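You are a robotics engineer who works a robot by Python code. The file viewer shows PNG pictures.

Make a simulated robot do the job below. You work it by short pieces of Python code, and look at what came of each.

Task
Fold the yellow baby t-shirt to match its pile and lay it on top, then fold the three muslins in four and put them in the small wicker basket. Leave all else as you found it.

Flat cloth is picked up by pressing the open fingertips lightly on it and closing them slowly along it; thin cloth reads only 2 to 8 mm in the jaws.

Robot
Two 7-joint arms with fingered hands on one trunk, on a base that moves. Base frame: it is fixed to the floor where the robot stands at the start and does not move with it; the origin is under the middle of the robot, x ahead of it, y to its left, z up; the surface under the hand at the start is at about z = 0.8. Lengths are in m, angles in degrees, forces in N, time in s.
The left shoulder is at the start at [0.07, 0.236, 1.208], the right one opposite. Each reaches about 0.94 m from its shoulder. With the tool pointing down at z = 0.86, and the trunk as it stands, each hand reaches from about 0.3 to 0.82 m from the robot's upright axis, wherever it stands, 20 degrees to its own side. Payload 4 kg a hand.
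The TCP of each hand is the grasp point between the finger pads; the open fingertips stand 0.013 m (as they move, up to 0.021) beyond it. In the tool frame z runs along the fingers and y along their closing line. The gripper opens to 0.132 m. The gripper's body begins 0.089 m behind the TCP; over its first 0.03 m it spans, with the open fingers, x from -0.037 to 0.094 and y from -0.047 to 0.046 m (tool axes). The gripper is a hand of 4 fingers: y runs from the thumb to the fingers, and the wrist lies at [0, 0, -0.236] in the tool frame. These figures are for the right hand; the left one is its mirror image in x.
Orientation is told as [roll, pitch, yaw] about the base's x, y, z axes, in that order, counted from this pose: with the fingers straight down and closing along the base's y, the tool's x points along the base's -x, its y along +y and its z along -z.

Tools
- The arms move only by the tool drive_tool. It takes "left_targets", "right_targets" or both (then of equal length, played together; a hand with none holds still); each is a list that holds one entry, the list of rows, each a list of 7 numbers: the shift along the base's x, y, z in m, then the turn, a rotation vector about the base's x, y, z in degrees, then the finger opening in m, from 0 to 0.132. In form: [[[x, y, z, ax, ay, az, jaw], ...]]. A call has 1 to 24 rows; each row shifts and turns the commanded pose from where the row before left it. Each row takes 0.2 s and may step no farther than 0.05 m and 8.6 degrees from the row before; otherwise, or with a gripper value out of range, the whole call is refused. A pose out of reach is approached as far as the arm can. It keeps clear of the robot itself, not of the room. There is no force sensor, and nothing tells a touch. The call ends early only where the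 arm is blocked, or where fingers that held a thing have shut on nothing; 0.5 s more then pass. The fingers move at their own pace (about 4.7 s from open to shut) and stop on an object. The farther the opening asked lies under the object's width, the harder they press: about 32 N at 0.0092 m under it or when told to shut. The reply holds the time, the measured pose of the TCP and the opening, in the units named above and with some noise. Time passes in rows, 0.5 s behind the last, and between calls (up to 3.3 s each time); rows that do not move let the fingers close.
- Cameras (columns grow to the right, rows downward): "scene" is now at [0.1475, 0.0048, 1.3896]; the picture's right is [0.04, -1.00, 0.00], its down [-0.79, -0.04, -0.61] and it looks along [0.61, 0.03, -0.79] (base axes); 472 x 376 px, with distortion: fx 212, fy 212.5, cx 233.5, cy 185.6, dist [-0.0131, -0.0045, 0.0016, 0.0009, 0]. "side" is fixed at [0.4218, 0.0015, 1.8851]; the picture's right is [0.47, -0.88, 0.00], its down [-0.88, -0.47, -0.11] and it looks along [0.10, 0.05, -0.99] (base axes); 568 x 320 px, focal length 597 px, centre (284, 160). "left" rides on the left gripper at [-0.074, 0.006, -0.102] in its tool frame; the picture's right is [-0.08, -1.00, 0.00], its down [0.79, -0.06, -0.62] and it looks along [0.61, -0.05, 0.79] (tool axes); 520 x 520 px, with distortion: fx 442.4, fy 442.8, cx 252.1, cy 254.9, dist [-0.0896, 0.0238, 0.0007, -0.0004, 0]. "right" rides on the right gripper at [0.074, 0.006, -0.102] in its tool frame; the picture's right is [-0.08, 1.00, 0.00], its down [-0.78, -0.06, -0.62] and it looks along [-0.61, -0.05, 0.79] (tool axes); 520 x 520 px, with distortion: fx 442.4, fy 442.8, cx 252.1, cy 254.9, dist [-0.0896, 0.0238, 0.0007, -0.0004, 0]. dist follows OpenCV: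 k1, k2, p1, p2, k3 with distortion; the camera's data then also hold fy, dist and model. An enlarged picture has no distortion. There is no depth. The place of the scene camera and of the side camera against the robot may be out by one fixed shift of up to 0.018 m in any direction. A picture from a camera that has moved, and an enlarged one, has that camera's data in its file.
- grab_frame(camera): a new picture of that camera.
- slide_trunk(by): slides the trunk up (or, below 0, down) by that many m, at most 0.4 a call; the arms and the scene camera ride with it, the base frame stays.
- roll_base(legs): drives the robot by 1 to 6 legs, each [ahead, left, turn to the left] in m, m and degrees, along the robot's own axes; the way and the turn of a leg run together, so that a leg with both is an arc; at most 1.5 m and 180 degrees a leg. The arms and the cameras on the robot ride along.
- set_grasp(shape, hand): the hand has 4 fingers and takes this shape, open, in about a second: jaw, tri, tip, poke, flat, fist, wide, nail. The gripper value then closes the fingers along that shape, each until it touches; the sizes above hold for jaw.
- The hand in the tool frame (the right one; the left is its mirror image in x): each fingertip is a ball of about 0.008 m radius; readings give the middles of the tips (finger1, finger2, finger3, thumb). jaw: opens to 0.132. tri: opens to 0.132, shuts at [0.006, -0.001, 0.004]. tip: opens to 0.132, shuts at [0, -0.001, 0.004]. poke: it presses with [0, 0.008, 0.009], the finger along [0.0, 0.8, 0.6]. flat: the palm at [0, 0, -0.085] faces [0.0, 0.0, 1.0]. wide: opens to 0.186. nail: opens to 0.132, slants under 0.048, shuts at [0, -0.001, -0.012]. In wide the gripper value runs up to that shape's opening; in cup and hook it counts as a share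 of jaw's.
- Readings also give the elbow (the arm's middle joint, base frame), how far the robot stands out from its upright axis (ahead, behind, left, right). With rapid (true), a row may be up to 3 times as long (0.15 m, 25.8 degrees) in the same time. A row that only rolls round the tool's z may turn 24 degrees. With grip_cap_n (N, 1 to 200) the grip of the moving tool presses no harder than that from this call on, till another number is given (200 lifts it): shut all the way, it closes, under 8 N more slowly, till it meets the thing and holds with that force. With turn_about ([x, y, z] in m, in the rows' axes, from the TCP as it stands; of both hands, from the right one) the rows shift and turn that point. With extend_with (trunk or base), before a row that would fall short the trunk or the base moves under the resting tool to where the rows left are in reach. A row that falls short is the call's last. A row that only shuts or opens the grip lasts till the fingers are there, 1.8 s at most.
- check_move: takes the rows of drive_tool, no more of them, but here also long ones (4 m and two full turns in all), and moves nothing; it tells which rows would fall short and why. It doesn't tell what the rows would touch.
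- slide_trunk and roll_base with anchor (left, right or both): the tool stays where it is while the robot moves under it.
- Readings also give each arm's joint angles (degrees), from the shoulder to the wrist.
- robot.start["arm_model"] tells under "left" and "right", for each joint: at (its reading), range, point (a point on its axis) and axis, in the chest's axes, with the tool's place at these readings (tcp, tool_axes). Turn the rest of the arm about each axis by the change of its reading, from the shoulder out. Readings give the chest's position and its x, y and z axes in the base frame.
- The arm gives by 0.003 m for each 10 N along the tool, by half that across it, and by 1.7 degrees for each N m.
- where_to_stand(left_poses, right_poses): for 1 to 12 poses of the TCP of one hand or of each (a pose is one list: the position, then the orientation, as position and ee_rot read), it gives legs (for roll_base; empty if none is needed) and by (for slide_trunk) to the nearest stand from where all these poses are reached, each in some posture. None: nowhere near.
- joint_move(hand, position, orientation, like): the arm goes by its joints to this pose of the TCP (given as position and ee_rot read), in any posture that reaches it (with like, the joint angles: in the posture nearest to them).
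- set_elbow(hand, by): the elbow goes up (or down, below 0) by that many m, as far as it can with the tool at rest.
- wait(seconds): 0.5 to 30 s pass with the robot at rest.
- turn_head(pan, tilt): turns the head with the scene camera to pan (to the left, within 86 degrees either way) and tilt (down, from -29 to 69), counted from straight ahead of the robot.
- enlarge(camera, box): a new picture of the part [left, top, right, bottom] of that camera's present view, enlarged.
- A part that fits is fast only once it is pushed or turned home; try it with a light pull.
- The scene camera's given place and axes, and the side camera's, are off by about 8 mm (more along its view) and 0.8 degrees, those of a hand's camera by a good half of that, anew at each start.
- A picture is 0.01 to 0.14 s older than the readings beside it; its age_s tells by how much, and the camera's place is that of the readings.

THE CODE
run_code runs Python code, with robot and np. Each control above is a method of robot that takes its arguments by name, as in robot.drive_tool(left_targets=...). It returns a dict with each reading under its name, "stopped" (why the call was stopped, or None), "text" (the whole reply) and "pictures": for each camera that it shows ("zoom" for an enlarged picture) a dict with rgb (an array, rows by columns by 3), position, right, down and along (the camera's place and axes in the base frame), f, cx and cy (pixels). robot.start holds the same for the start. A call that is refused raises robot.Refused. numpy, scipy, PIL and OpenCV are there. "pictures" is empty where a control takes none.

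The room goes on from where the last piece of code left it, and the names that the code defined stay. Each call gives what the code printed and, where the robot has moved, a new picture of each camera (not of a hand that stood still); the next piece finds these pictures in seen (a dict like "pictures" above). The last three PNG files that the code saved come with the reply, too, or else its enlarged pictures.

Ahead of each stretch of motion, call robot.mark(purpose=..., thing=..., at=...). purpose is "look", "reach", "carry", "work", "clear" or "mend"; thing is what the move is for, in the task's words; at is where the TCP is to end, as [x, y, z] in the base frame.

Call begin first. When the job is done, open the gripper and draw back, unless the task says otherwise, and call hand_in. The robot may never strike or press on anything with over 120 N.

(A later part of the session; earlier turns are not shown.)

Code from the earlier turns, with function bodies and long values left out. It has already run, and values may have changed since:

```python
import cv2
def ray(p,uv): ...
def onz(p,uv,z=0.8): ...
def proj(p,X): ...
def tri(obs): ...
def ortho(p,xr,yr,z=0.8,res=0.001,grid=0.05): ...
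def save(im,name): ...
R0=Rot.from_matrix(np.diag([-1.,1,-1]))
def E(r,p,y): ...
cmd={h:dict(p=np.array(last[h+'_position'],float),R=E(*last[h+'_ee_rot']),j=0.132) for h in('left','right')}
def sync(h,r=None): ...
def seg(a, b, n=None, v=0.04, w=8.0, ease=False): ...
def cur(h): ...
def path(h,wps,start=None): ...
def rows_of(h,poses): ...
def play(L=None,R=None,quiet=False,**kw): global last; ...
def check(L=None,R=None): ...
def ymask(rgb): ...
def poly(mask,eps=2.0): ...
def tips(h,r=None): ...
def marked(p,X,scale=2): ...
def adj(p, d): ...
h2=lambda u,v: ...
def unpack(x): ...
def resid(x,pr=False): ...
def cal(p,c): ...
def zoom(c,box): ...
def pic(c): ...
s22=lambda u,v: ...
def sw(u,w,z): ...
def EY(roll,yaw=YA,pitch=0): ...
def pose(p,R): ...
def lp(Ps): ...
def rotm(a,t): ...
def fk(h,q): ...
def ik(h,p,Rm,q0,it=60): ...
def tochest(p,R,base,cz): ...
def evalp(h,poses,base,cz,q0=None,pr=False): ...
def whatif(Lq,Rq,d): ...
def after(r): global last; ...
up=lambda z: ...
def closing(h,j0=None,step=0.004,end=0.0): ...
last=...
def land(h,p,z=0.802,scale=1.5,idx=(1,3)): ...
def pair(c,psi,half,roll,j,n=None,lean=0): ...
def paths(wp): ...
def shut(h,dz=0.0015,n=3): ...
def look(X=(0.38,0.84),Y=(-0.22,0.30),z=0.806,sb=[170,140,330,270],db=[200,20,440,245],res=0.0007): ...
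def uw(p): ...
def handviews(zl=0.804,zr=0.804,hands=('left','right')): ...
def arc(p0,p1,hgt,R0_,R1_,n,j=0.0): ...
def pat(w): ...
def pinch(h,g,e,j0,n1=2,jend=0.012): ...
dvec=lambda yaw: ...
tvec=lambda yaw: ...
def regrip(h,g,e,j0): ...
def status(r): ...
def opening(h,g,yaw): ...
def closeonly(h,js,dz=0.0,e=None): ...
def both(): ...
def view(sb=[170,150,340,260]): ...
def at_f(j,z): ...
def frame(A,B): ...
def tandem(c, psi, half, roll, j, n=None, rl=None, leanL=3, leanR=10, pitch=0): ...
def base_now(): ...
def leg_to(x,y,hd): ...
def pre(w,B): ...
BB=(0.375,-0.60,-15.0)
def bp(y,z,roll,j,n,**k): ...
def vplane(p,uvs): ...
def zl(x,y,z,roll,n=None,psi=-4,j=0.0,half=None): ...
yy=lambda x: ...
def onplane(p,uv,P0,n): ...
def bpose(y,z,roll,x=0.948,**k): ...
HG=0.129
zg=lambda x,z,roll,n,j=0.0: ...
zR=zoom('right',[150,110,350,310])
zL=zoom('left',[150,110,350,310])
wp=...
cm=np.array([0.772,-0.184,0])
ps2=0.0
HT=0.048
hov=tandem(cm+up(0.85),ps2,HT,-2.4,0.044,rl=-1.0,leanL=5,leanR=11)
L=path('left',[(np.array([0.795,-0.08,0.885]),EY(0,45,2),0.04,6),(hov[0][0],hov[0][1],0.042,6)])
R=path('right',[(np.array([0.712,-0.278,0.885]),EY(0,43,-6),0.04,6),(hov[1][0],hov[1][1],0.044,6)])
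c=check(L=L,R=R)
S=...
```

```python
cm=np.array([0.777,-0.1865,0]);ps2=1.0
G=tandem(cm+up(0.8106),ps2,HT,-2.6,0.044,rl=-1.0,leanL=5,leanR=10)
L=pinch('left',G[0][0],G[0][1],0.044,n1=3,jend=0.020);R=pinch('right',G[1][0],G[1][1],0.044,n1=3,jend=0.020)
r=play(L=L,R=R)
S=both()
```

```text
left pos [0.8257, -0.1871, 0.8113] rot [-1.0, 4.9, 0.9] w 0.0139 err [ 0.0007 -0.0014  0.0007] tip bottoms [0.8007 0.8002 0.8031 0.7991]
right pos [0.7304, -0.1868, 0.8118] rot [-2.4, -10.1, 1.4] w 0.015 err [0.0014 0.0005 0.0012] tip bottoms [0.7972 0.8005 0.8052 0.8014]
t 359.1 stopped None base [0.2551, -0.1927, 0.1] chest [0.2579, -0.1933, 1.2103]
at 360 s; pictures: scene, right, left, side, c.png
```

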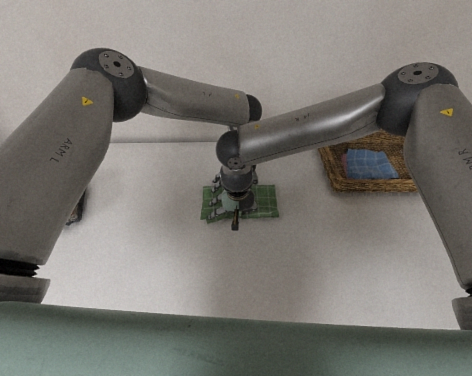

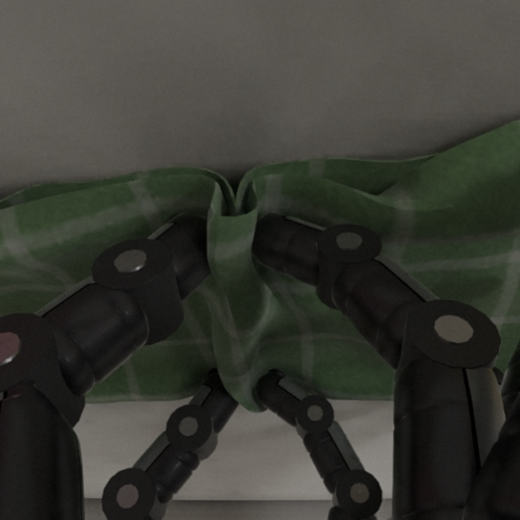

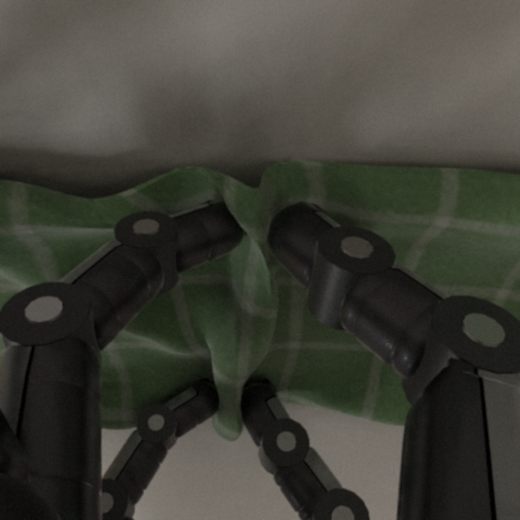

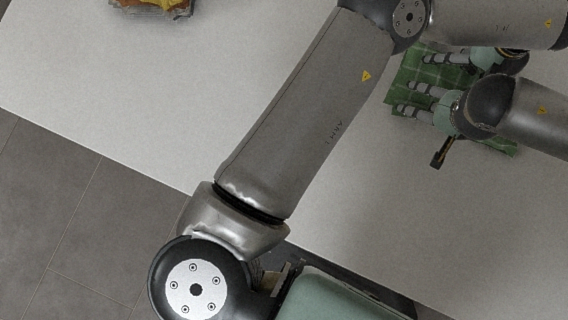

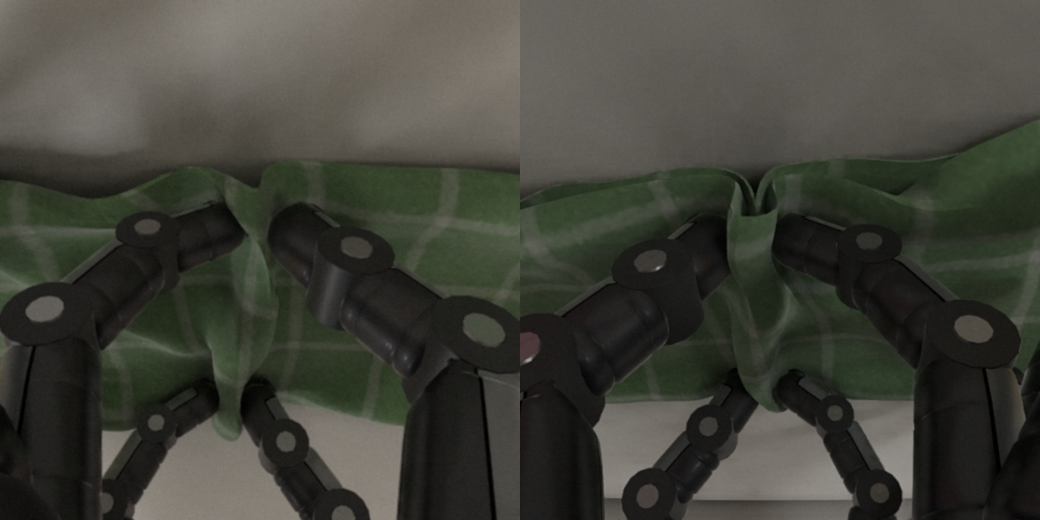

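```python
T0=tandem(cm+up(0.8135),ps2,HT,0,0,leanL=5,leanR=10)
robot.mark(purpose='work',thing='green muslin',at=list((cm+HT*tvec(ps2)+up(0.97)).round(3)))
L=[(G[0][0]+up(0.001),G[0][1],0.014),(T0[0][0],T0[0][1],0.0),(T0[0][0],T0[0][1],0.0)]
R=[(G[1][0]+up(0.001),G[1][1],0.014),(T0[1][0],T0[1][1],0.0),(T0[1][0],T0[1][1],0.0)]
wp=[tandem(cm+up(0.832),ps2,HT,1,0,2,leanL=4,leanR=11),tandem(cm+up(0.975),ps2,HT,0,0,5,leanL=3,leanR=12,pitch=-3)]
L+=path('left',[w[0] for w in wp],start=L[-1]);R+=path('right',[w[1] for w in wp],start=R[-1])
c=check(L=L,R=R)
if 'every row' in c['text']:
    r=play(L=L,R=R)
    S=both();a=view([165,120,325,250])
```

```text
every row is in reach
left fingertips at the last pose, as now bent (base frame): [[0.847, -0.091, 0.981], [0.825, -0.177, 0.972], [0.801, -0.092, 0.981], [0.826, -0.201, 0.973]]
right fingertips at the last pose, as now bent (base frame): [[0.705, -0.094, 0.974], [0.731, -0.177, 0.972], [0.75, -0.093, 0.986], [0.731, -0.201, 0.973]]
left pos [0.825, -0.1867, 0.975] rot [0.1, 0.0, 1.0] w 0.0 err [ 0.    -0.001  0.   ] tip bottoms [0.9639 0.9596 0.9633 0.9594]
right pos [0.73, -0.1874, 0.975] rot [-0.2, -14.9, 1.1] w 0.0 err [ 0.001  -0.0001  0.    ] tip bottoms [0.9571 0.9592 0.9688 0.9604]
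t 362.9 stopped None base [0.2551, -0.1927, 0.1] chest [0.2584, -0.1933, 1.2094]
at 364 s; pictures: scene, right, left, side, c.png, a.png
```

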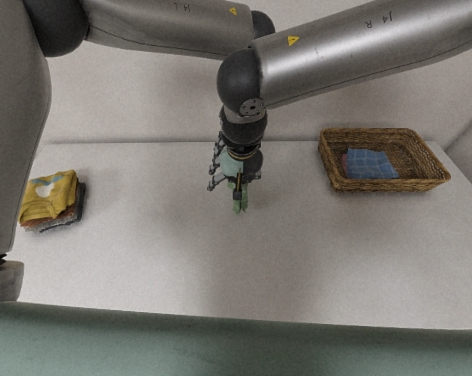

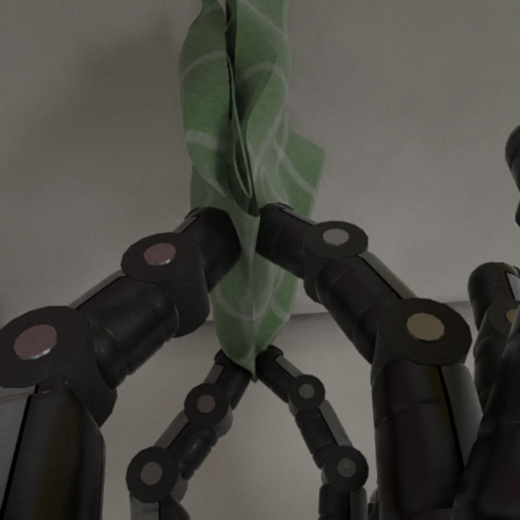

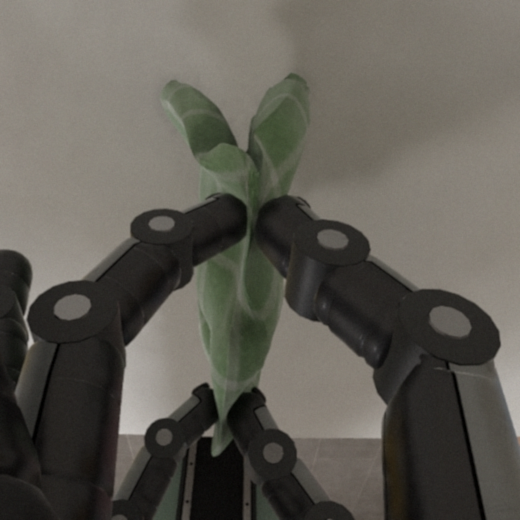

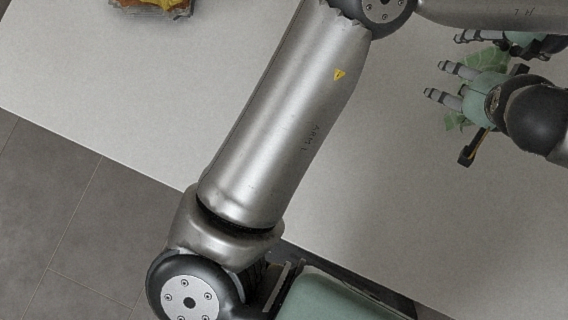

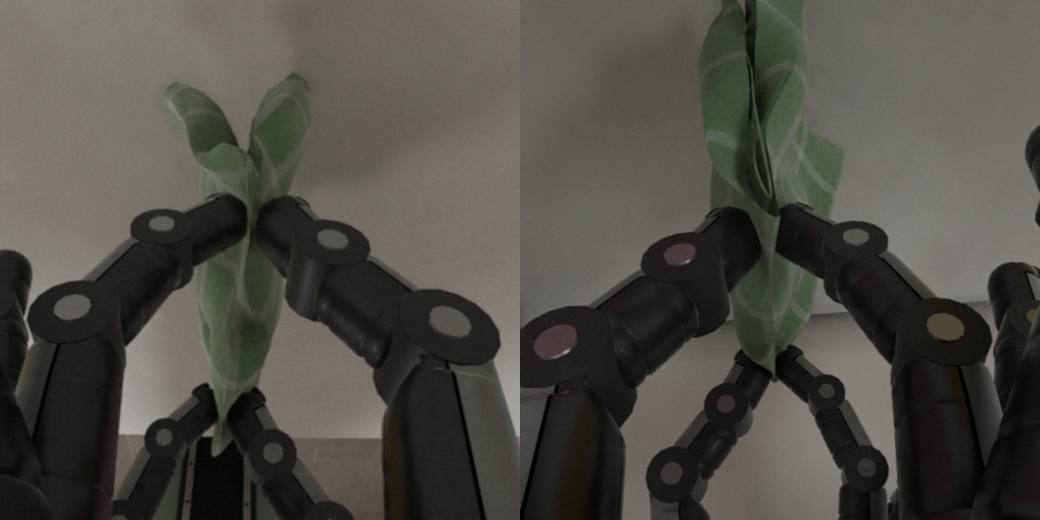

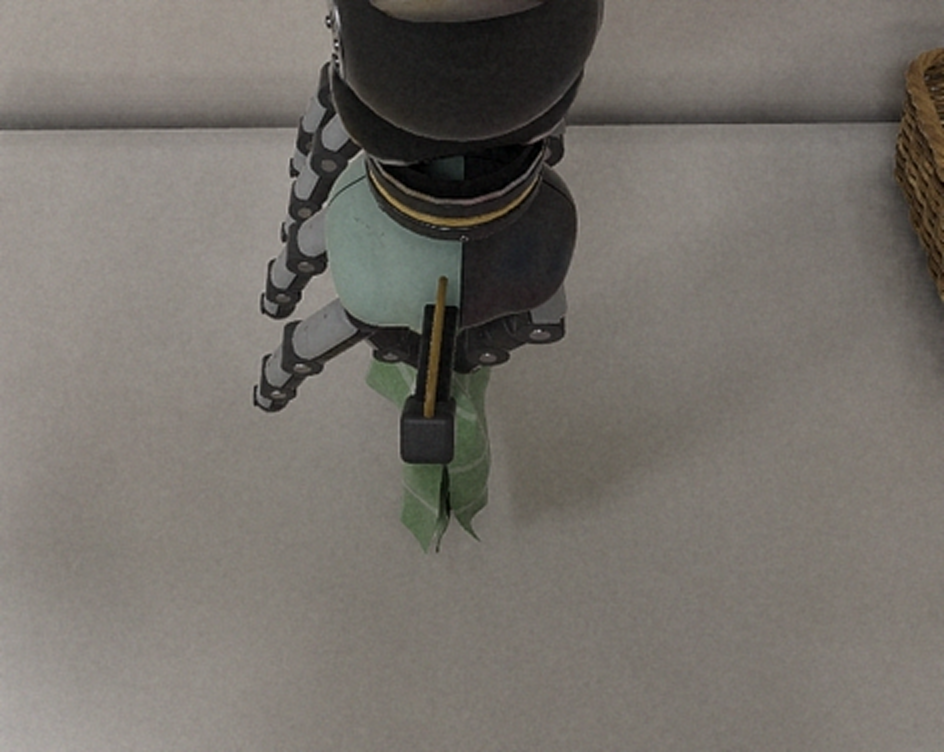

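```python
W=bpose(-0.578,1.078,0,n=5,leanL=3,leanR=12,pitch=-10)
robot.mark(purpose='carry',thing='green muslin',at=list(W[0][0].round(3)))
L=path('left',[pre(W[0],BB)]);R=path('right',[pre(W[1],BB)])
print(L[-1][0],R[-1][0],leg_to(*BB))
c=check(L=L,R=R)
if 'every row' in c['text']:
    r=play(L=L,R=R)
    after(robot.roll_base(legs=[leg_to(*BB)]))
    S=both();a=view([150,110,340,260])
```

```text
[ 0.8434 -0.0104  1.078 ] [ 0.7521 -0.0402  1.078 ] [0.1717369173107701, -0.38786621024650986, -15.085943604811959]
every row is in reach
left fingertips at the last pose, as now bent (base frame): [[0.842, 0.07, 1.077], [0.842, -0.003, 1.071], [0.799, 0.055, 1.071], [0.848, -0.02, 1.073]]
right fingertips at the last pose, as now bent (base frame): [[0.71, 0.028, 1.065], [0.753, -0.031, 1.07], [0.751, 0.041, 1.083], [0.758, -0.047, 1.073]]
left pos [0.8434, -0.0104, 1.0778] rot [0.1, -6.8, 17.9] w 0.0 err [ 0.      0.     -0.0002] tip bottoms [1.0686 1.0625 1.0634 1.0622]
right pos [0.7533, -0.0395, 1.0778] rot [0.1, -21.9, 18.1] w 0.0 err [ 0.0012  0.0007 -0.0002] tip bottoms [1.0577 1.0623 1.0747 1.0634]
t 366.7 stopped None base [0.2551, -0.1927, 0.1] chest [0.2581, -0.1921, 1.2086]
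left pos [0.9876, -0.5822, 1.0782] rot [-0.2, -7.1, 2.9] w 0.0 err [0. 0. 0.] tip bottoms [1.0687 1.0628 1.0633 1.0627]
right pos [0.8928, -0.5873, 1.0775] rot [0.1, -21.8, 3.1] w 0.0 err [0. 0. 0.] tip bottoms [1.0575 1.062  1.0744 1.063 ]
t 370.2 stopped None base [0.37, -0.6016, -15.0] chest [0.3752, -0.6061, 1.2086]
at 372 s; pictures: scene, right, left, side, c.png, a.png
```

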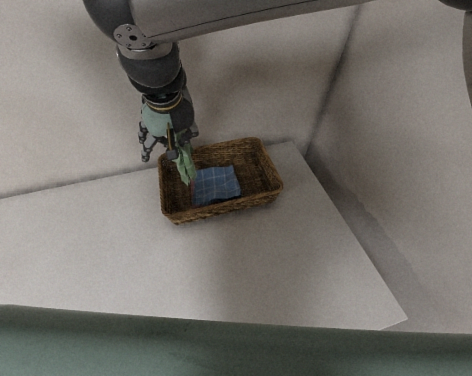

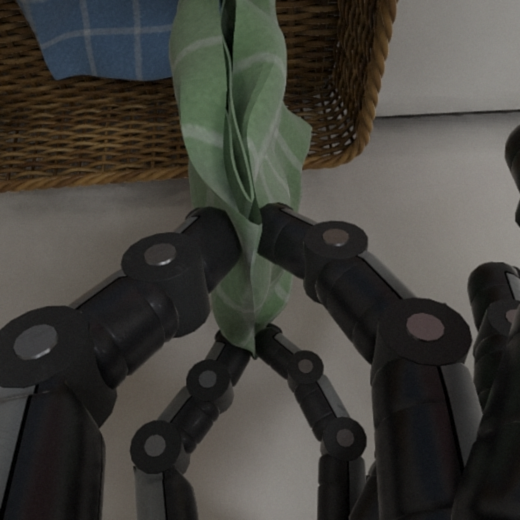

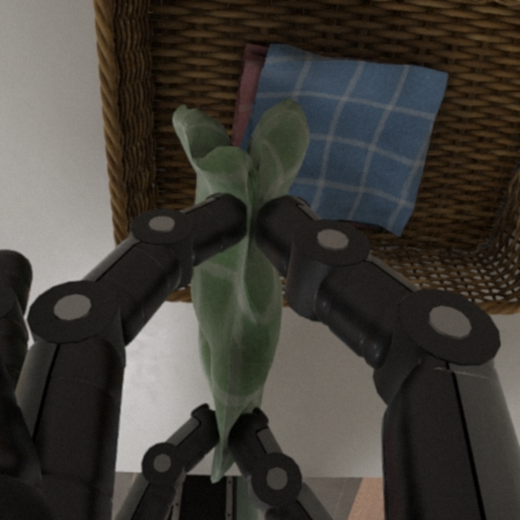

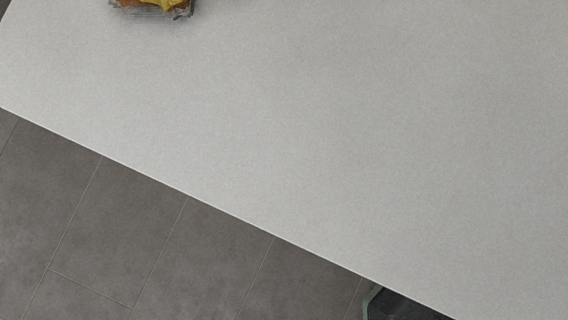

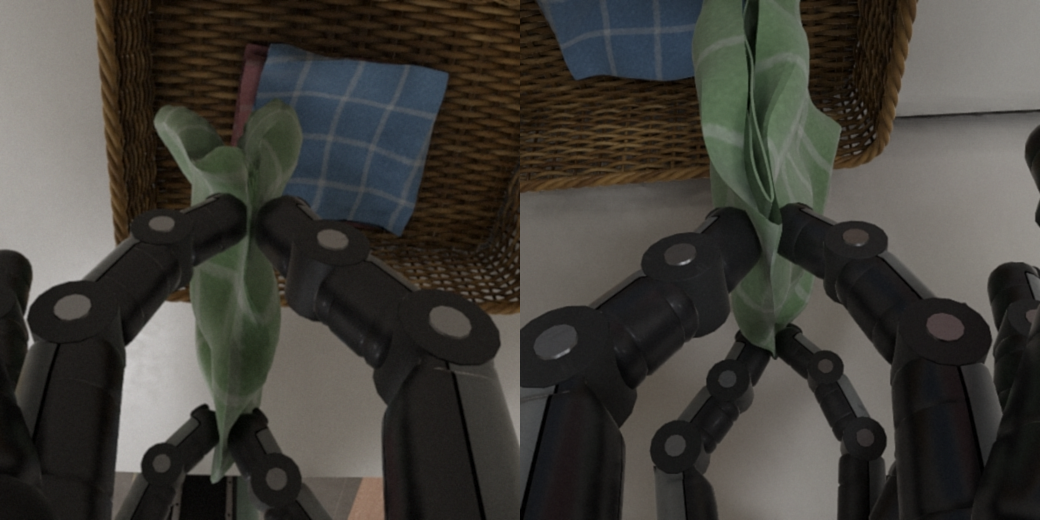

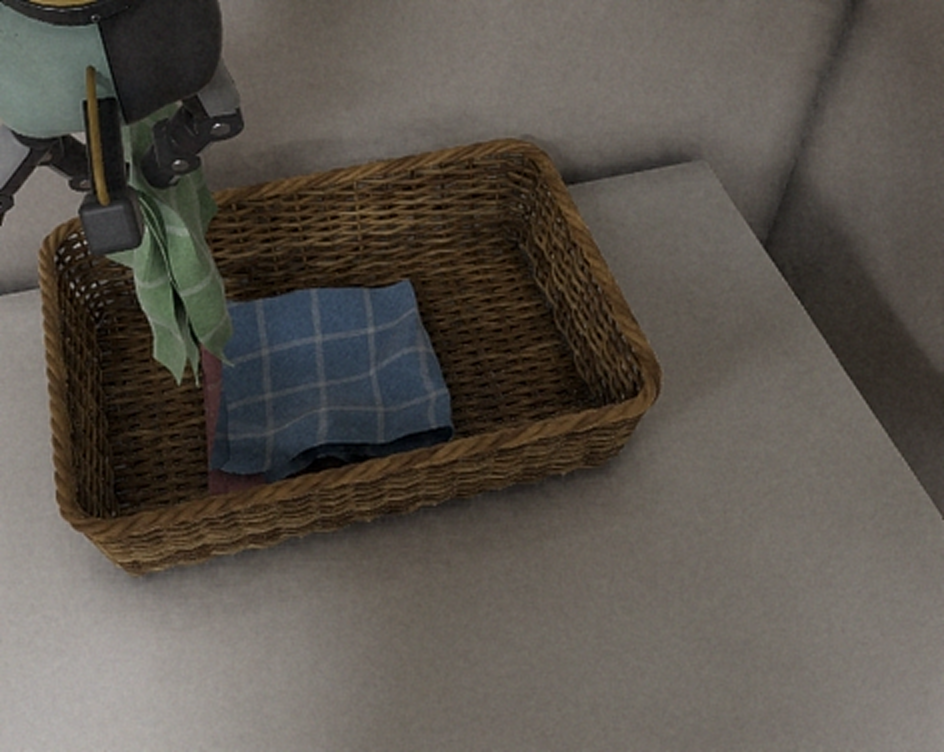

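```python
for nm,(ua,ub) in dict(FR=((448,73),(410,281)),NR=((400,236),(453,428)),s1=((388,105),(369,327)),s2=((373,146),(375,366)),s3=((343,98),(317,336)),s4=((330,135),(321,377)),s5=((359,186),(380,407))).items():
    X,e=tri([(S['left'],ua),(a,h2(*ub))]);print(nm,X.round(3),np.round(e,4))
print(onz(S['left'],(270,44),0.83),onz(a,h2(213,470),0.83))
```

```text
FR [ 1.018 -0.735  0.829] [0.0009 0.0009]
NR [ 0.877 -0.735  0.836] [0.0005 0.0005]
s1 [ 0.986 -0.697  0.822] [0.0014 0.0014]
s2 [ 0.951 -0.694  0.82 ] [0.0018 0.0018]
s3 [ 0.986 -0.659  0.821] [0.0011 0.0011]
s4 [ 0.954 -0.656  0.815] [0.0011 0.0011]
s5 [ 0.914 -0.691  0.821] [0.0018 0.0018]
[ 1.019  -0.5931  0.83  ] [ 0.881  -0.5766  0.83  ]
at 372 s; pictures: none, as the robot has not moved
```

```python
kb=dict(leanL=3,leanR=12)
wp=[bpose(-0.556,1.000,0,n=4,pitch=-7,**kb),bpose(-0.570,0.973,1,n=2,pitch=-6,**kb),bpose(-0.624,0.953,4,n=3,pitch=-5,**kb),bpose(-0.680,0.908,9,n=4,pitch=-4,**kb),bpose(-0.714,0.866,14,n=4,pitch=-4,**kb)]
robot.mark(purpose='carry',thing='green muslin',at=list(wp[-1][0][0].round(3)))
cmd['left']['j']=0;cmd['right']['j']=0
L,R=paths(wp)
c=check(L=L,R=R)
if 'every row' in c['text']:
    r=play(L=L,R=R)
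    S=both();a=view([150,110,340,260])
```

```text
every row is in reach
left fingertips at the last pose, as now bent (base frame): [[1.016, -0.635, 0.882], [0.997, -0.702, 0.861], [0.971, -0.638, 0.88], [0.998, -0.72, 0.859]]
right fingertips at the last pose, as now bent (base frame): [[0.876, -0.64, 0.875], [0.903, -0.706, 0.861], [0.921, -0.64, 0.888], [0.903, -0.723, 0.86]]
left pos [0.9968, -0.7117, 0.8657] rot [14.0, -1.1, 2.7] w 0.0 err [-0.0009 -0.0002 -0.0003] tip bottoms [0.8731 0.8527 0.8722 0.848 ]
right pos [0.9015, -0.7164, 0.8663] rot [14.5, -15.7, -1.0] w 0.0 err [-0.0003  0.0001  0.0003] tip bottoms [0.8672 0.8531 0.8796 0.8499]
t 376.7 stopped None base [0.37, -0.6016, -15.0] chest [0.3751, -0.6074, 1.2086]
at 377 s; pictures: scene, right, left, side, c.png, a.png
```

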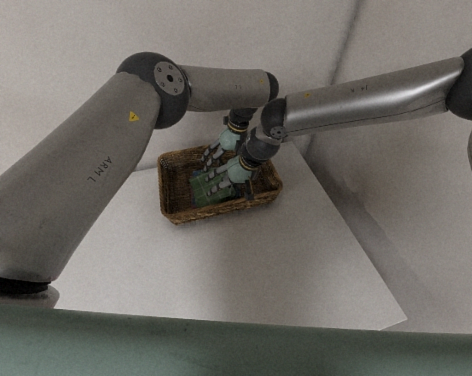

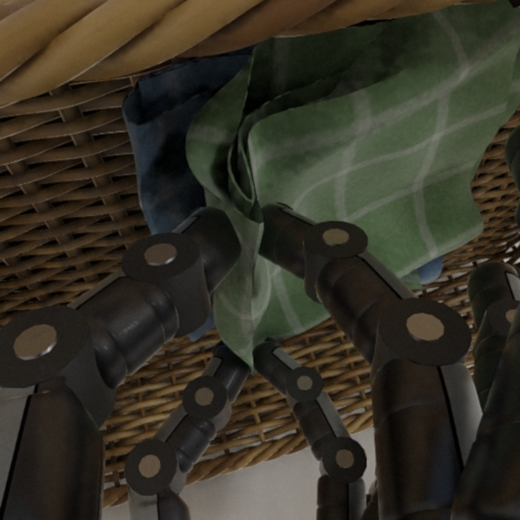

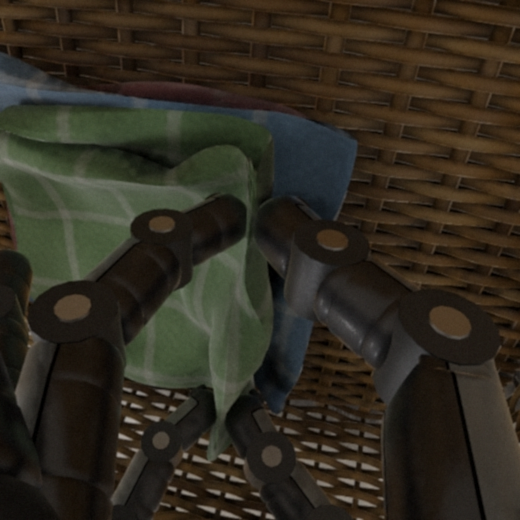

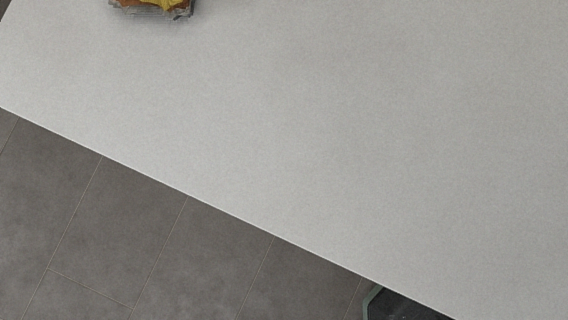

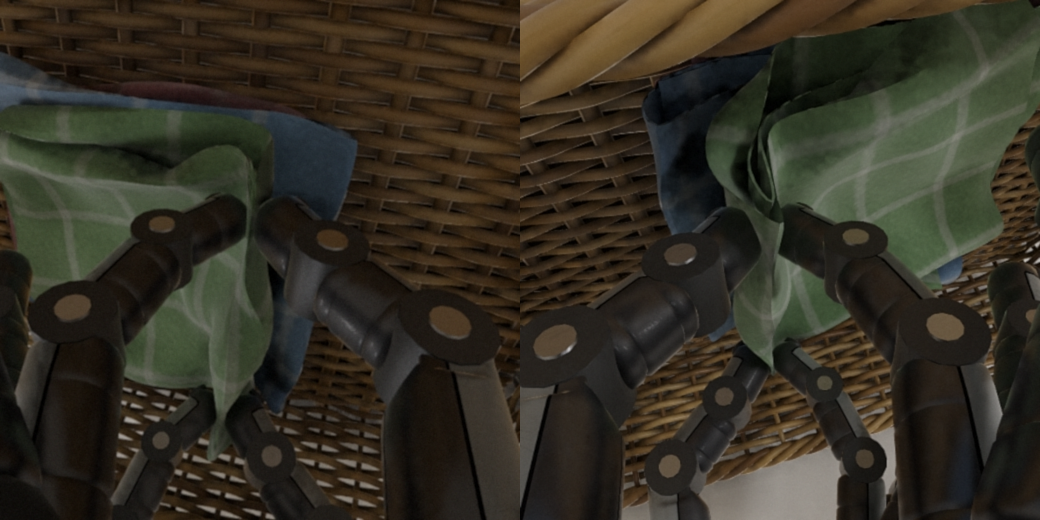

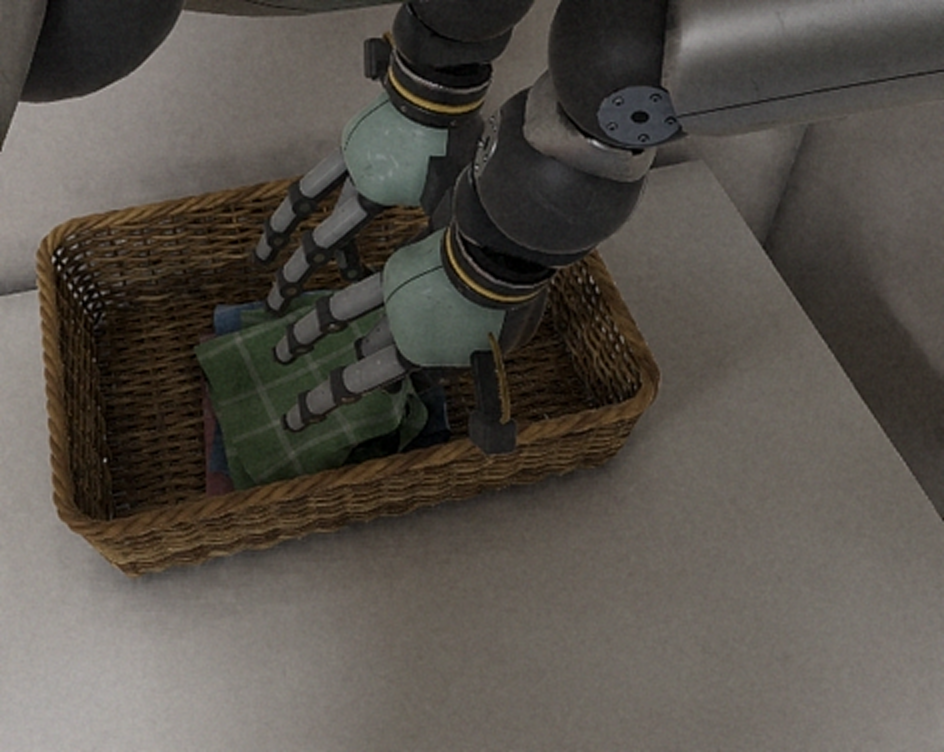

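```python
kb2=dict(leanL=3,leanR=10,pitch=-4,x=0.955)
wp=[bp(-0.722,0.857,14,0.0,2,**kb2),bp(-0.735,0.857,3,0.028,4,**kb2),bp(-0.772,0.855,0,0.028,4,**kb2),bp(-0.768,0.905,-3,0.028,3,**kb2),bp(-0.74,0.975,-6,0.034,3,x=0.935,leanL=3,leanR=10,pitch=-8)]
robot.mark(purpose='clear',thing='green muslin',at=list(wp[-1][0][0].round(3)))
L,R=paths(wp)
c=check(L=L,R=R)
if 'every row' in c['text']:
    r=play(L=L,R=R)
    S=both();a=view([170,135,290,230])
```

```text
left hand would fall short: row 1 (row 1: the arm would meet the other arm; short by 0.004 m and 0.0 degrees; another posture of the arm reaches the last pose; with extend_with the robot looks for a place from which the rows are in reach)
left fingertips at the last pose, as now bent (base frame): [[1.005, -0.66, 0.965], [0.986, -0.73, 0.966], [0.959, -0.663, 0.961], [0.987, -0.748, 0.971]]
right fingertips at the last pose, as now bent (base frame): [[0.865, -0.667, 0.956], [0.892, -0.734, 0.967], [0.909, -0.664, 0.97], [0.892, -0.751, 0.971]]
at 377 s; pictures: scene, side
```

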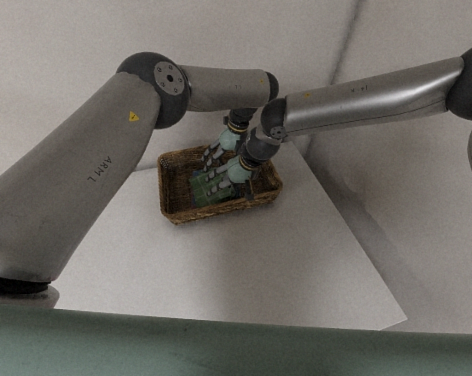

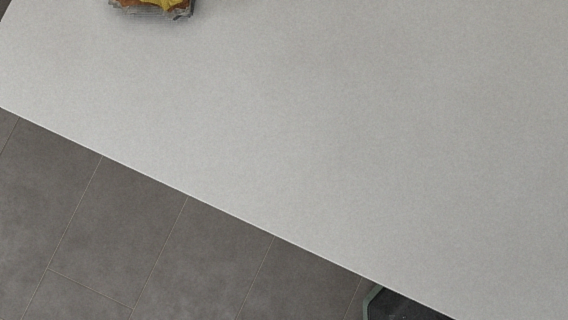

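```python
kb2=dict(leanL=3,leanR=12.5,pitch=-3.5,x=0.955)
wp=[bp(-0.722,0.857,14,0.0,2,**kb2),bp(-0.735,0.857,3,0.028,4,**kb2),bp(-0.772,0.855,0,0.028,4,**kb2),bp(-0.768,0.905,-3,0.028,3,**kb2),bp(-0.74,0.975,-6,0.034,3,x=0.935,leanL=3,leanR=12.5,pitch=-8)]
L,R=paths(wp)
c=check(L=L,R=R)
if 'every row' in c['text']:
    r=play(L=L,R=R)
    S=both();a=view([170,135,290,230])
```

```text
left hand would fall short: row 2 (row 2: the arm would meet the other arm; short by 0.005 m and 0.0 degrees; another posture of the arm reaches the last pose; with extend_with the robot looks for a place from which the rows are in reach)
left fingertips at the last pose, as now bent (base frame): [[1.005, -0.66, 0.965], [0.986, -0.73, 0.966], [0.959, -0.663, 0.961], [0.987, -0.748, 0.971]]
right fingertips at the last pose, as now bent (base frame): [[0.866, -0.667, 0.955], [0.892, -0.734, 0.967], [0.909, -0.663, 0.971], [0.892, -0.751, 0.971]]
at 377 s; pictures: scene, side
```

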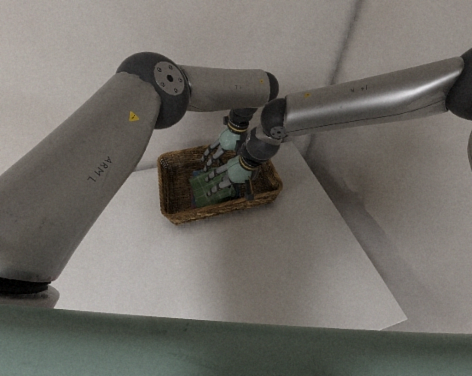

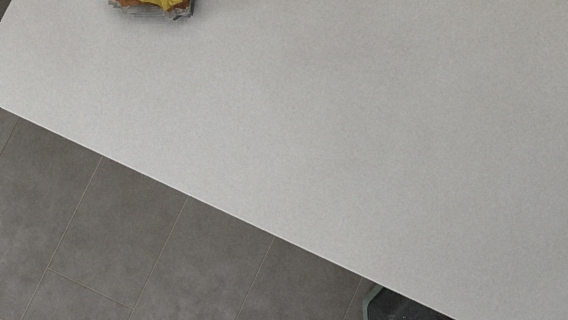

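```python
def rel(lL,lR,r0,x=0.953,yb=-0.772):
    k=dict(leanL=lL,leanR=lR,pitch=-3.5,x=x)
    return [bp(-0.720,0.857,r0,0.0,2,**k),bp(-0.734,0.857,3,0.028,4,**k),bp(yb,0.855,0,0.028,4,**k),bp(yb+0.004,0.905,-3,0.028,3,**k),bp(-0.74,0.975,-6,0.034,3,x=0.935,leanL=lL,leanR=lR,pitch=-8)]
for v_ in[(3,13,11),(3,14.5,12),(4.5,13,12)]:
    L,R=paths(rel(*v_));print(v_);c=robot.check_move(left_targets=[rows_of('left',L)],right_targets=[rows_of('right',R)]);print(c['text'].split('\n')[0])
```

```text
(3, 13, 11)
every row is in reach
(3, 14.5, 12)
every row is in reach
(4.5, 13, 12)
every row is in reach
at 377 s; pictures: scene, side
```

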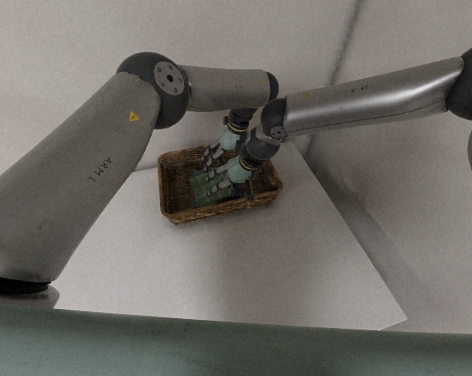

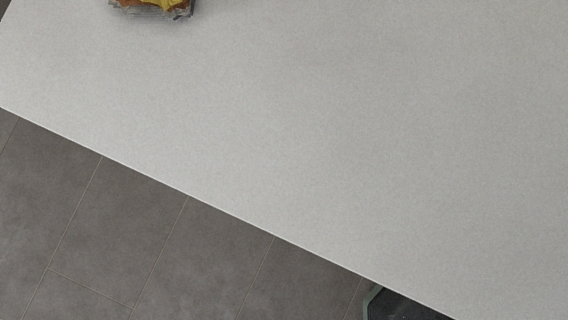

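```python
wp=rel(4,13,11)
robot.mark(purpose='clear',thing='green muslin',at=list(wp[-1][0][0].round(3)))
L,R=paths(wp)
c=check(L=L,R=R)
if 'every row' in c['text']:
    r=play(L=L,R=R)
    S=both();a=view([170,135,290,230])
```

```text
every row is in reach
left fingertips at the last pose, as now bent (base frame): [[1.005, -0.66, 0.965], [0.986, -0.73, 0.966], [0.959, -0.664, 0.961], [0.987, -0.748, 0.971]]
right fingertips at the last pose, as now bent (base frame): [[0.866, -0.668, 0.955], [0.892, -0.734, 0.967], [0.909, -0.664, 0.972], [0.892, -0.751, 0.971]]
left pos [0.9854, -0.7384, 0.9748] rot [-6.0, -4.1, 3.4] w 0.0354 err [-0.0007 -0.0009 -0.0002] tip bottoms [0.97   0.959  0.9663 0.9642]
right pos [0.8902, -0.7423, 0.9752] rot [-6.3, -20.9, 5.4] w 0.035 err [-0.      0.0002  0.0002] tip bottoms [0.9596 0.9595 0.975  0.9638]
t 381.2 stopped None base [0.37, -0.6016, -15.0] chest [0.3752, -0.607, 1.2088]
at 381 s; pictures: scene, right, left, side, c.png, a.png
```

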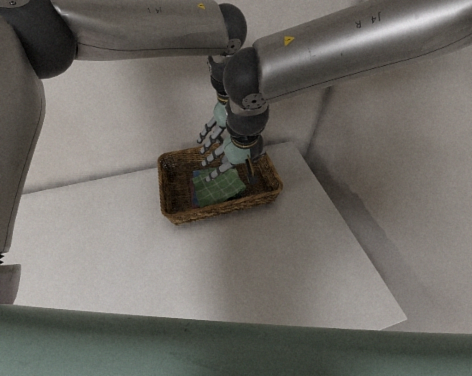

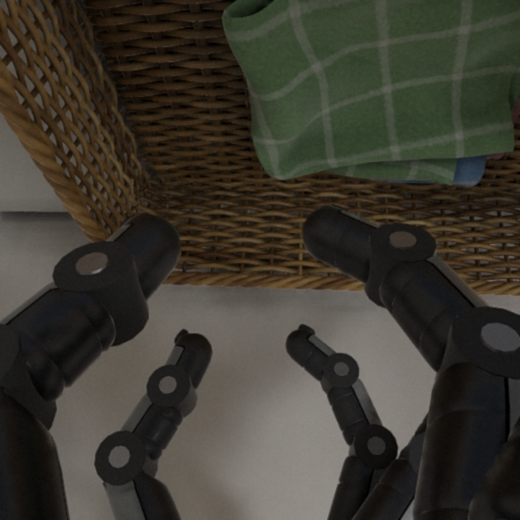

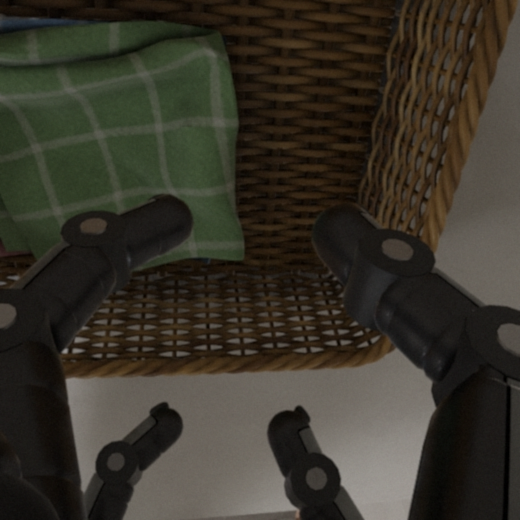

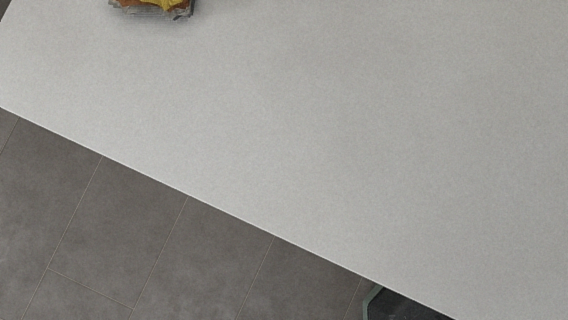

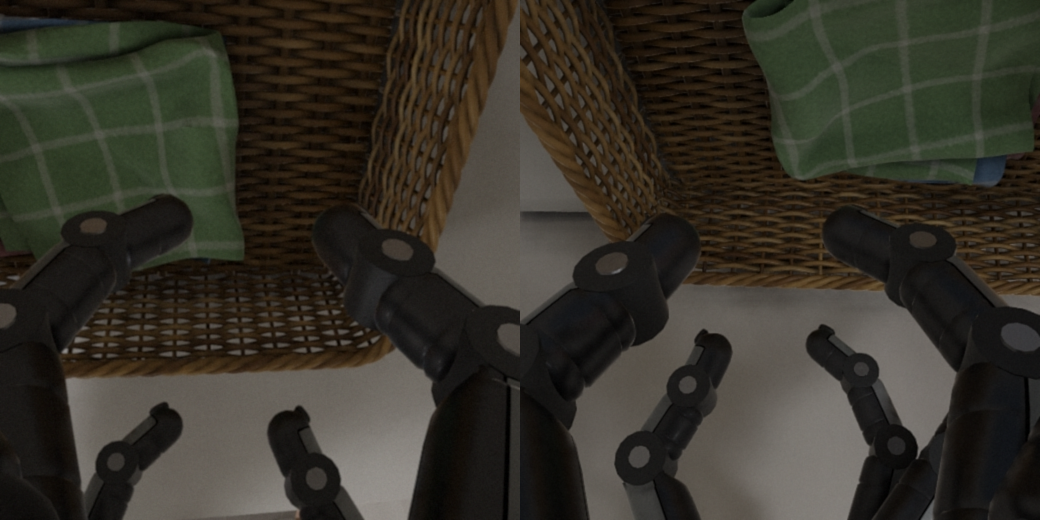

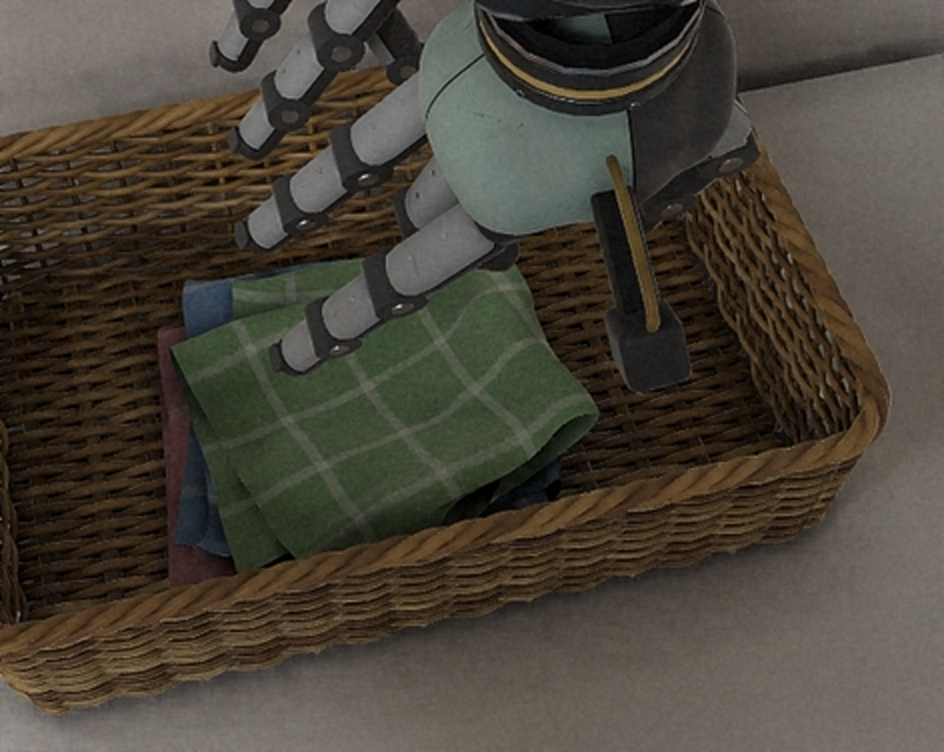

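```python
S=both()
zR=zoom('right',[200,0,520,200]);zL=zoom('left',[0,0,300,300])
for nm,(ua,ub) in dict(topFL=((514,151),(172,347)),lowFL=((453,184),(233,281)),NRtop=((223,12),(598,410)),x1=((387,88),(367,387)),x2=((456,76),(281,410)),x3=((318,67),(470,385)),x4=((383,41),(410,437))).items():
    X,e=tri([(S['right'],ua),(a,h2(*ub))]);print(nm,X.round(3),np.round(e,4))
for nm,(ua,ub) in dict(NRtop=((243,259),(598,410)),FR=((219,30),(515,265)),x3=((160,128),(470,385)),x1=((98,134),(367,387))).items():
    X,e=tri([(S['left'],ua),(a,h2(*ub))]);print('L',nm,X.round(3),np.round(e,4))
save(np.hstack([ortho(p,(0.83,1.06),(-0.80,-0.54),z=0.843,res=0.0005,grid=0.02) for p in(a,S['left'],S['right'])]),'b.png')
```

```text
topFL [ 0.983 -0.585  0.836] [0.0016 0.0016]
lowFL [ 1.009 -0.616  0.845] [0.0014 0.0014]
NRtop [ 0.895 -0.759  0.852] [0.0023 0.0023]
x1 [ 0.965 -0.667  0.807] [0.0009 0.0009]
x2 [ 0.956 -0.627  0.808] [0.0018 0.0018]
x3 [ 0.949 -0.712  0.815] [0.0007 0.0007]
x4 [ 0.925 -0.68   0.819] [0.0014 0.0014]
L NRtop [ 0.897 -0.757  0.852] [0.0004 0.0004]
L FR [ 1.019 -0.741  0.812] [0.0075 0.0075]
L x3 [ 0.959 -0.708  0.804] [0.0058 0.0058]
L x1 [ 0.957 -0.667  0.816] [0. 0.]
at 381 s; pictures: c.png, b.png
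```

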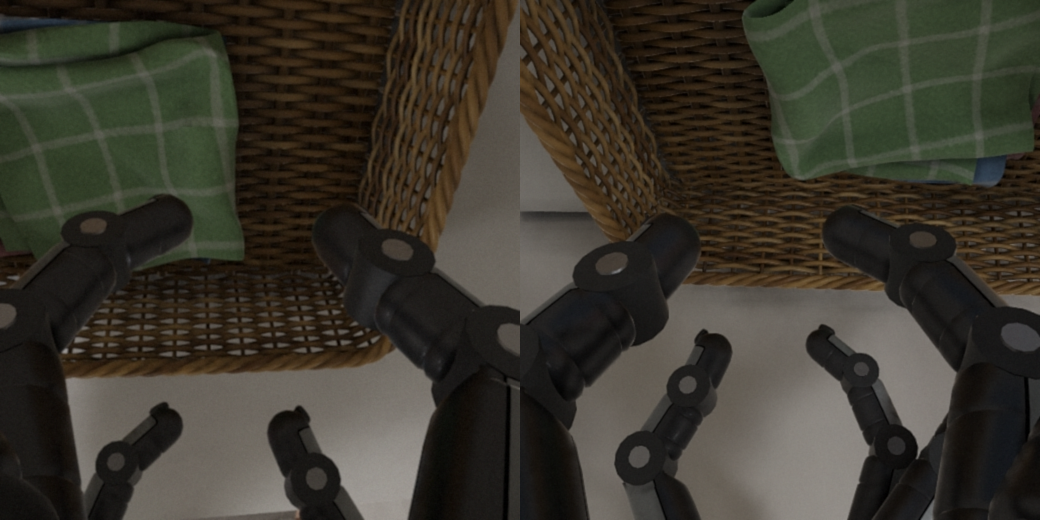

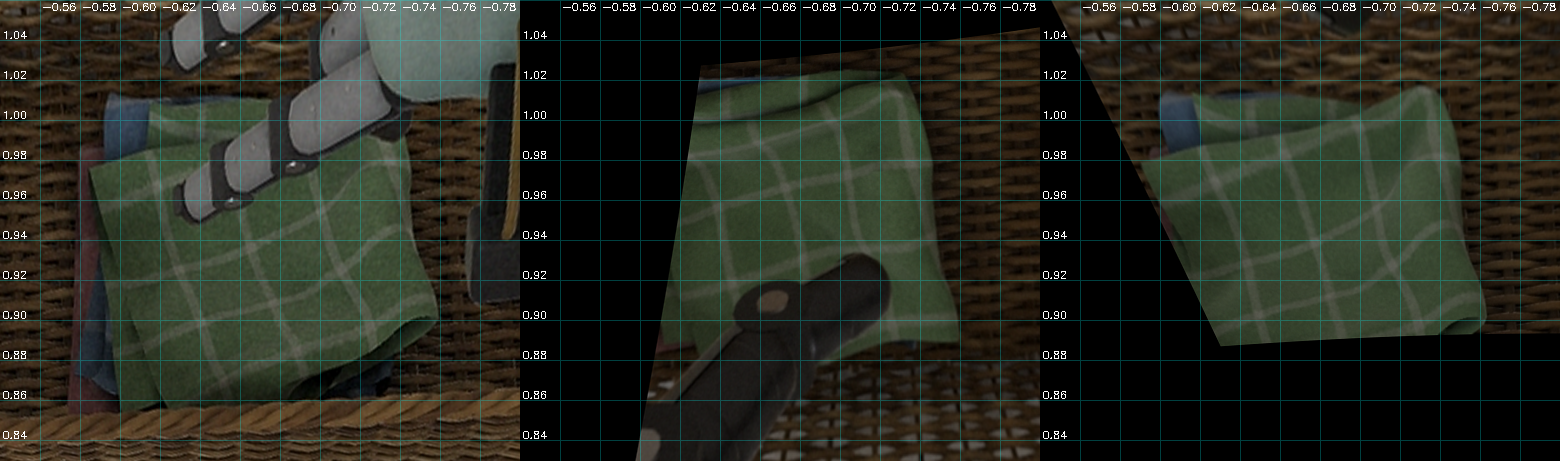

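```python
b=base_now();print(b,last['right_elbow'] if 'right_elbow' in last else [k for k in last if 'elbow' in k])
for p,e in[([0.80,-0.78,1.02],EY(-5,5,-18)),([0.78,-0.76,1.04],EY(0,10,-15)),([0.80,-0.82,1.0],EY(0,10,-15))]:
    evalp('right',[(np.array(p),e)],b,1.208,pr=True)
for p,e in[([0.97,-0.62,0.93],EY(0,15,0)),([0.96,-0.61,0.84],EY(0,15,0)),([0.99,-0.62,0.84],EY(0,10,0)),([0.97,-0.60,0.84],EY(12,75,0)),([1.0,-0.61,0.84],EY(12,75,0))]:
    evalp('left',[(np.array(p),e)],b,1.208,pr=True)
zR=zoom('right',[380,60,520,200]);zL=zoom('left',[0,0,260,280]);zS=zoom('scene',[185,163,255,213])
save(np.hstack([zL['rgb'],zR['rgb']]),'c.png');save(cv2.resize(np.clip(255*(zS['rgb']/255.)**0.75,0,255).astype(np.uint8),None,fx=2,fy=2,interpolation=cv2.INTER_CUBIC),'a.png')
```

```text
[  0.3723  -0.608  -14.8742] [0.6629, -0.952, 1.3821]
right [ 0.8  -0.78  1.02] err 0.000 [ 130.   20. -111.  127.  -66.    8.   86.] elbow [ 0.61 -1.01  1.42]
right [ 0.78 -0.76  1.04] err 0.000 [ 130.   24. -107.  128.  -64.   15.   80.] elbow [ 0.59 -1.03  1.42]
right [ 0.8  -0.82  1.  ] err 0.000 [ 124.   33. -111.  126.  -66.    8.   69.] elbow [ 0.59 -1.08  1.37]
left [ 0.97 -0.62  0.93] err 0.000 [ 112.   22. -120.   88.  -69.   21.  -85.] elbow [ 0.83 -0.38  1.32]
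left [ 0.96 -0.61  0.84] err 0.000 [ 100.   24. -116.   88.  -68.   10.  -87.] elbow [ 0.84 -0.37  1.25]
left [ 0.99 -0.62  0.84] err 0.000 [  99.   21. -117.   79.  -68.   13.  -97.] elbow [ 0.84 -0.39  1.25]
left [ 0.97 -0.6   0.84] err 0.000 [ 100.   16. -124.   70.  -72.   29.  -38.] elbow [ 0.84 -0.42  1.25]
left [ 1.   -0.61  0.84] err 0.000 [  98.   10. -127.   57.  -73.   34.  -44.] elbow [ 0.84 -0.45  1.24]
at 381 s; pictures: c.png, a.png
```

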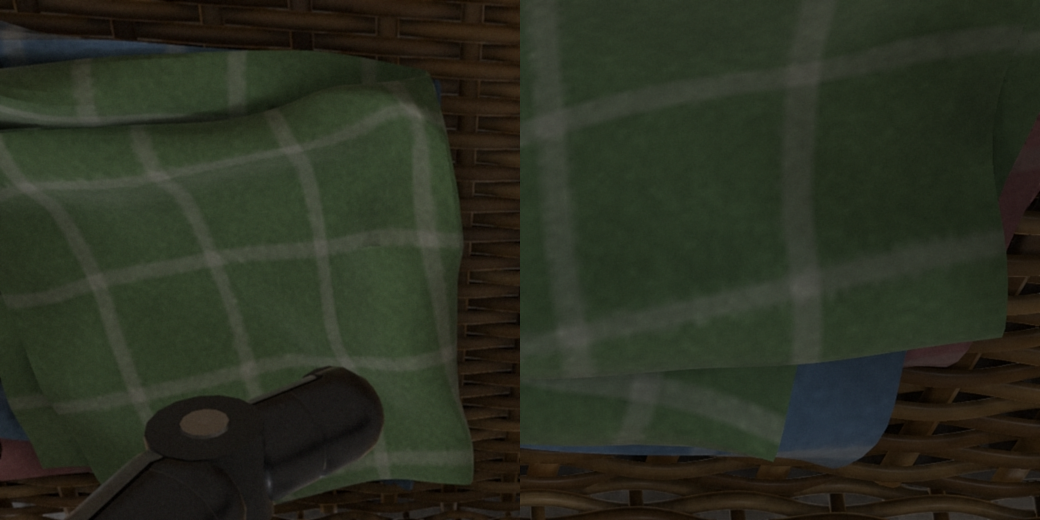

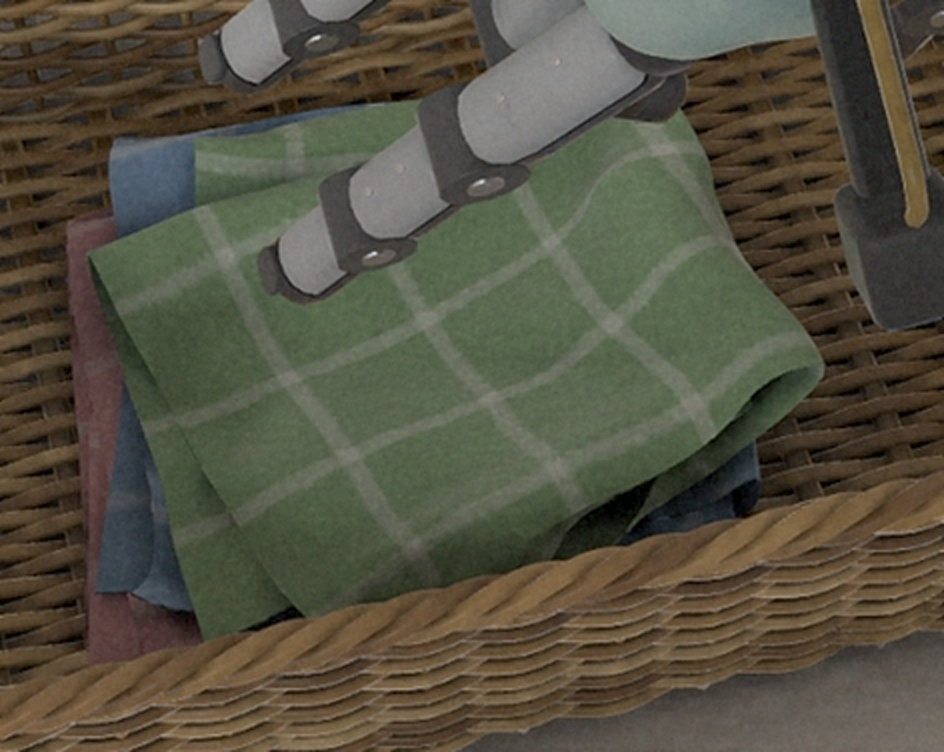

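```python
eT=EY(11,80,0)
def tcp_for_thumb(P,e,j=0.03):
    # P: wanted bottom of thumb ball
    t=np.array([0,-(j/2+0.010),0.004]);return np.array(P,float)+up(0.010)-(e*R0).apply(t)
hT=tcp_for_thumb([0.962,-0.606,0.862],eT);print(hT)
robot.mark(purpose='reach',thing='green muslin',at=list(hT.round(3)))
L=path('left',[([0.975,-0.66,0.965],EY(2,35,-2),0.032,4),([0.945,-0.606,0.925],EY(9,72,0),0.03,5),(hT,eT,0.03,3)])
R=path('right',[([0.79,-0.775,1.03],EY(-3,10,-17),0.05,6)])
c=check(L=L,R=R)
if 'every row' in c['text']:
    r=play(L=L,R=R)
    S=handviews(0.832,0.832);a=view([180,150,260,215])
```

```text
[ 0.9386 -0.6019  0.8807]
every row is in reach
left fingertips at the last pose, as now bent (base frame): [[0.846, -0.563, 0.912], [0.913, -0.598, 0.881], [0.837, -0.608, 0.912], [0.964, -0.607, 0.873]]
right fingertips at the last pose, as now bent (base frame): [[0.748, -0.677, 1.03], [0.787, -0.751, 1.024], [0.791, -0.67, 1.044], [0.795, -0.802, 1.028]]
left pos [0.9394, -0.6023, 0.8812] rot [11.2, 0.1, 79.9] w 0.0296 err [ 0.0008 -0.0004  0.0005] tip bottoms [0.9021 0.8735 0.9009 0.8625]
right pos [0.7894, -0.7749, 1.031] rot [-2.9, -17.1, 9.8] w 0.0507 err [-0.0006  0.0001  0.001 ] tip bottoms [1.0227 1.0173 1.0353 1.0188]
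t 384.9 stopped None base [0.37, -0.6016, -15.0] chest [0.3746, -0.6065, 1.2081]
at 385 s; pictures: scene, right, left, side, c.png, a.png
```

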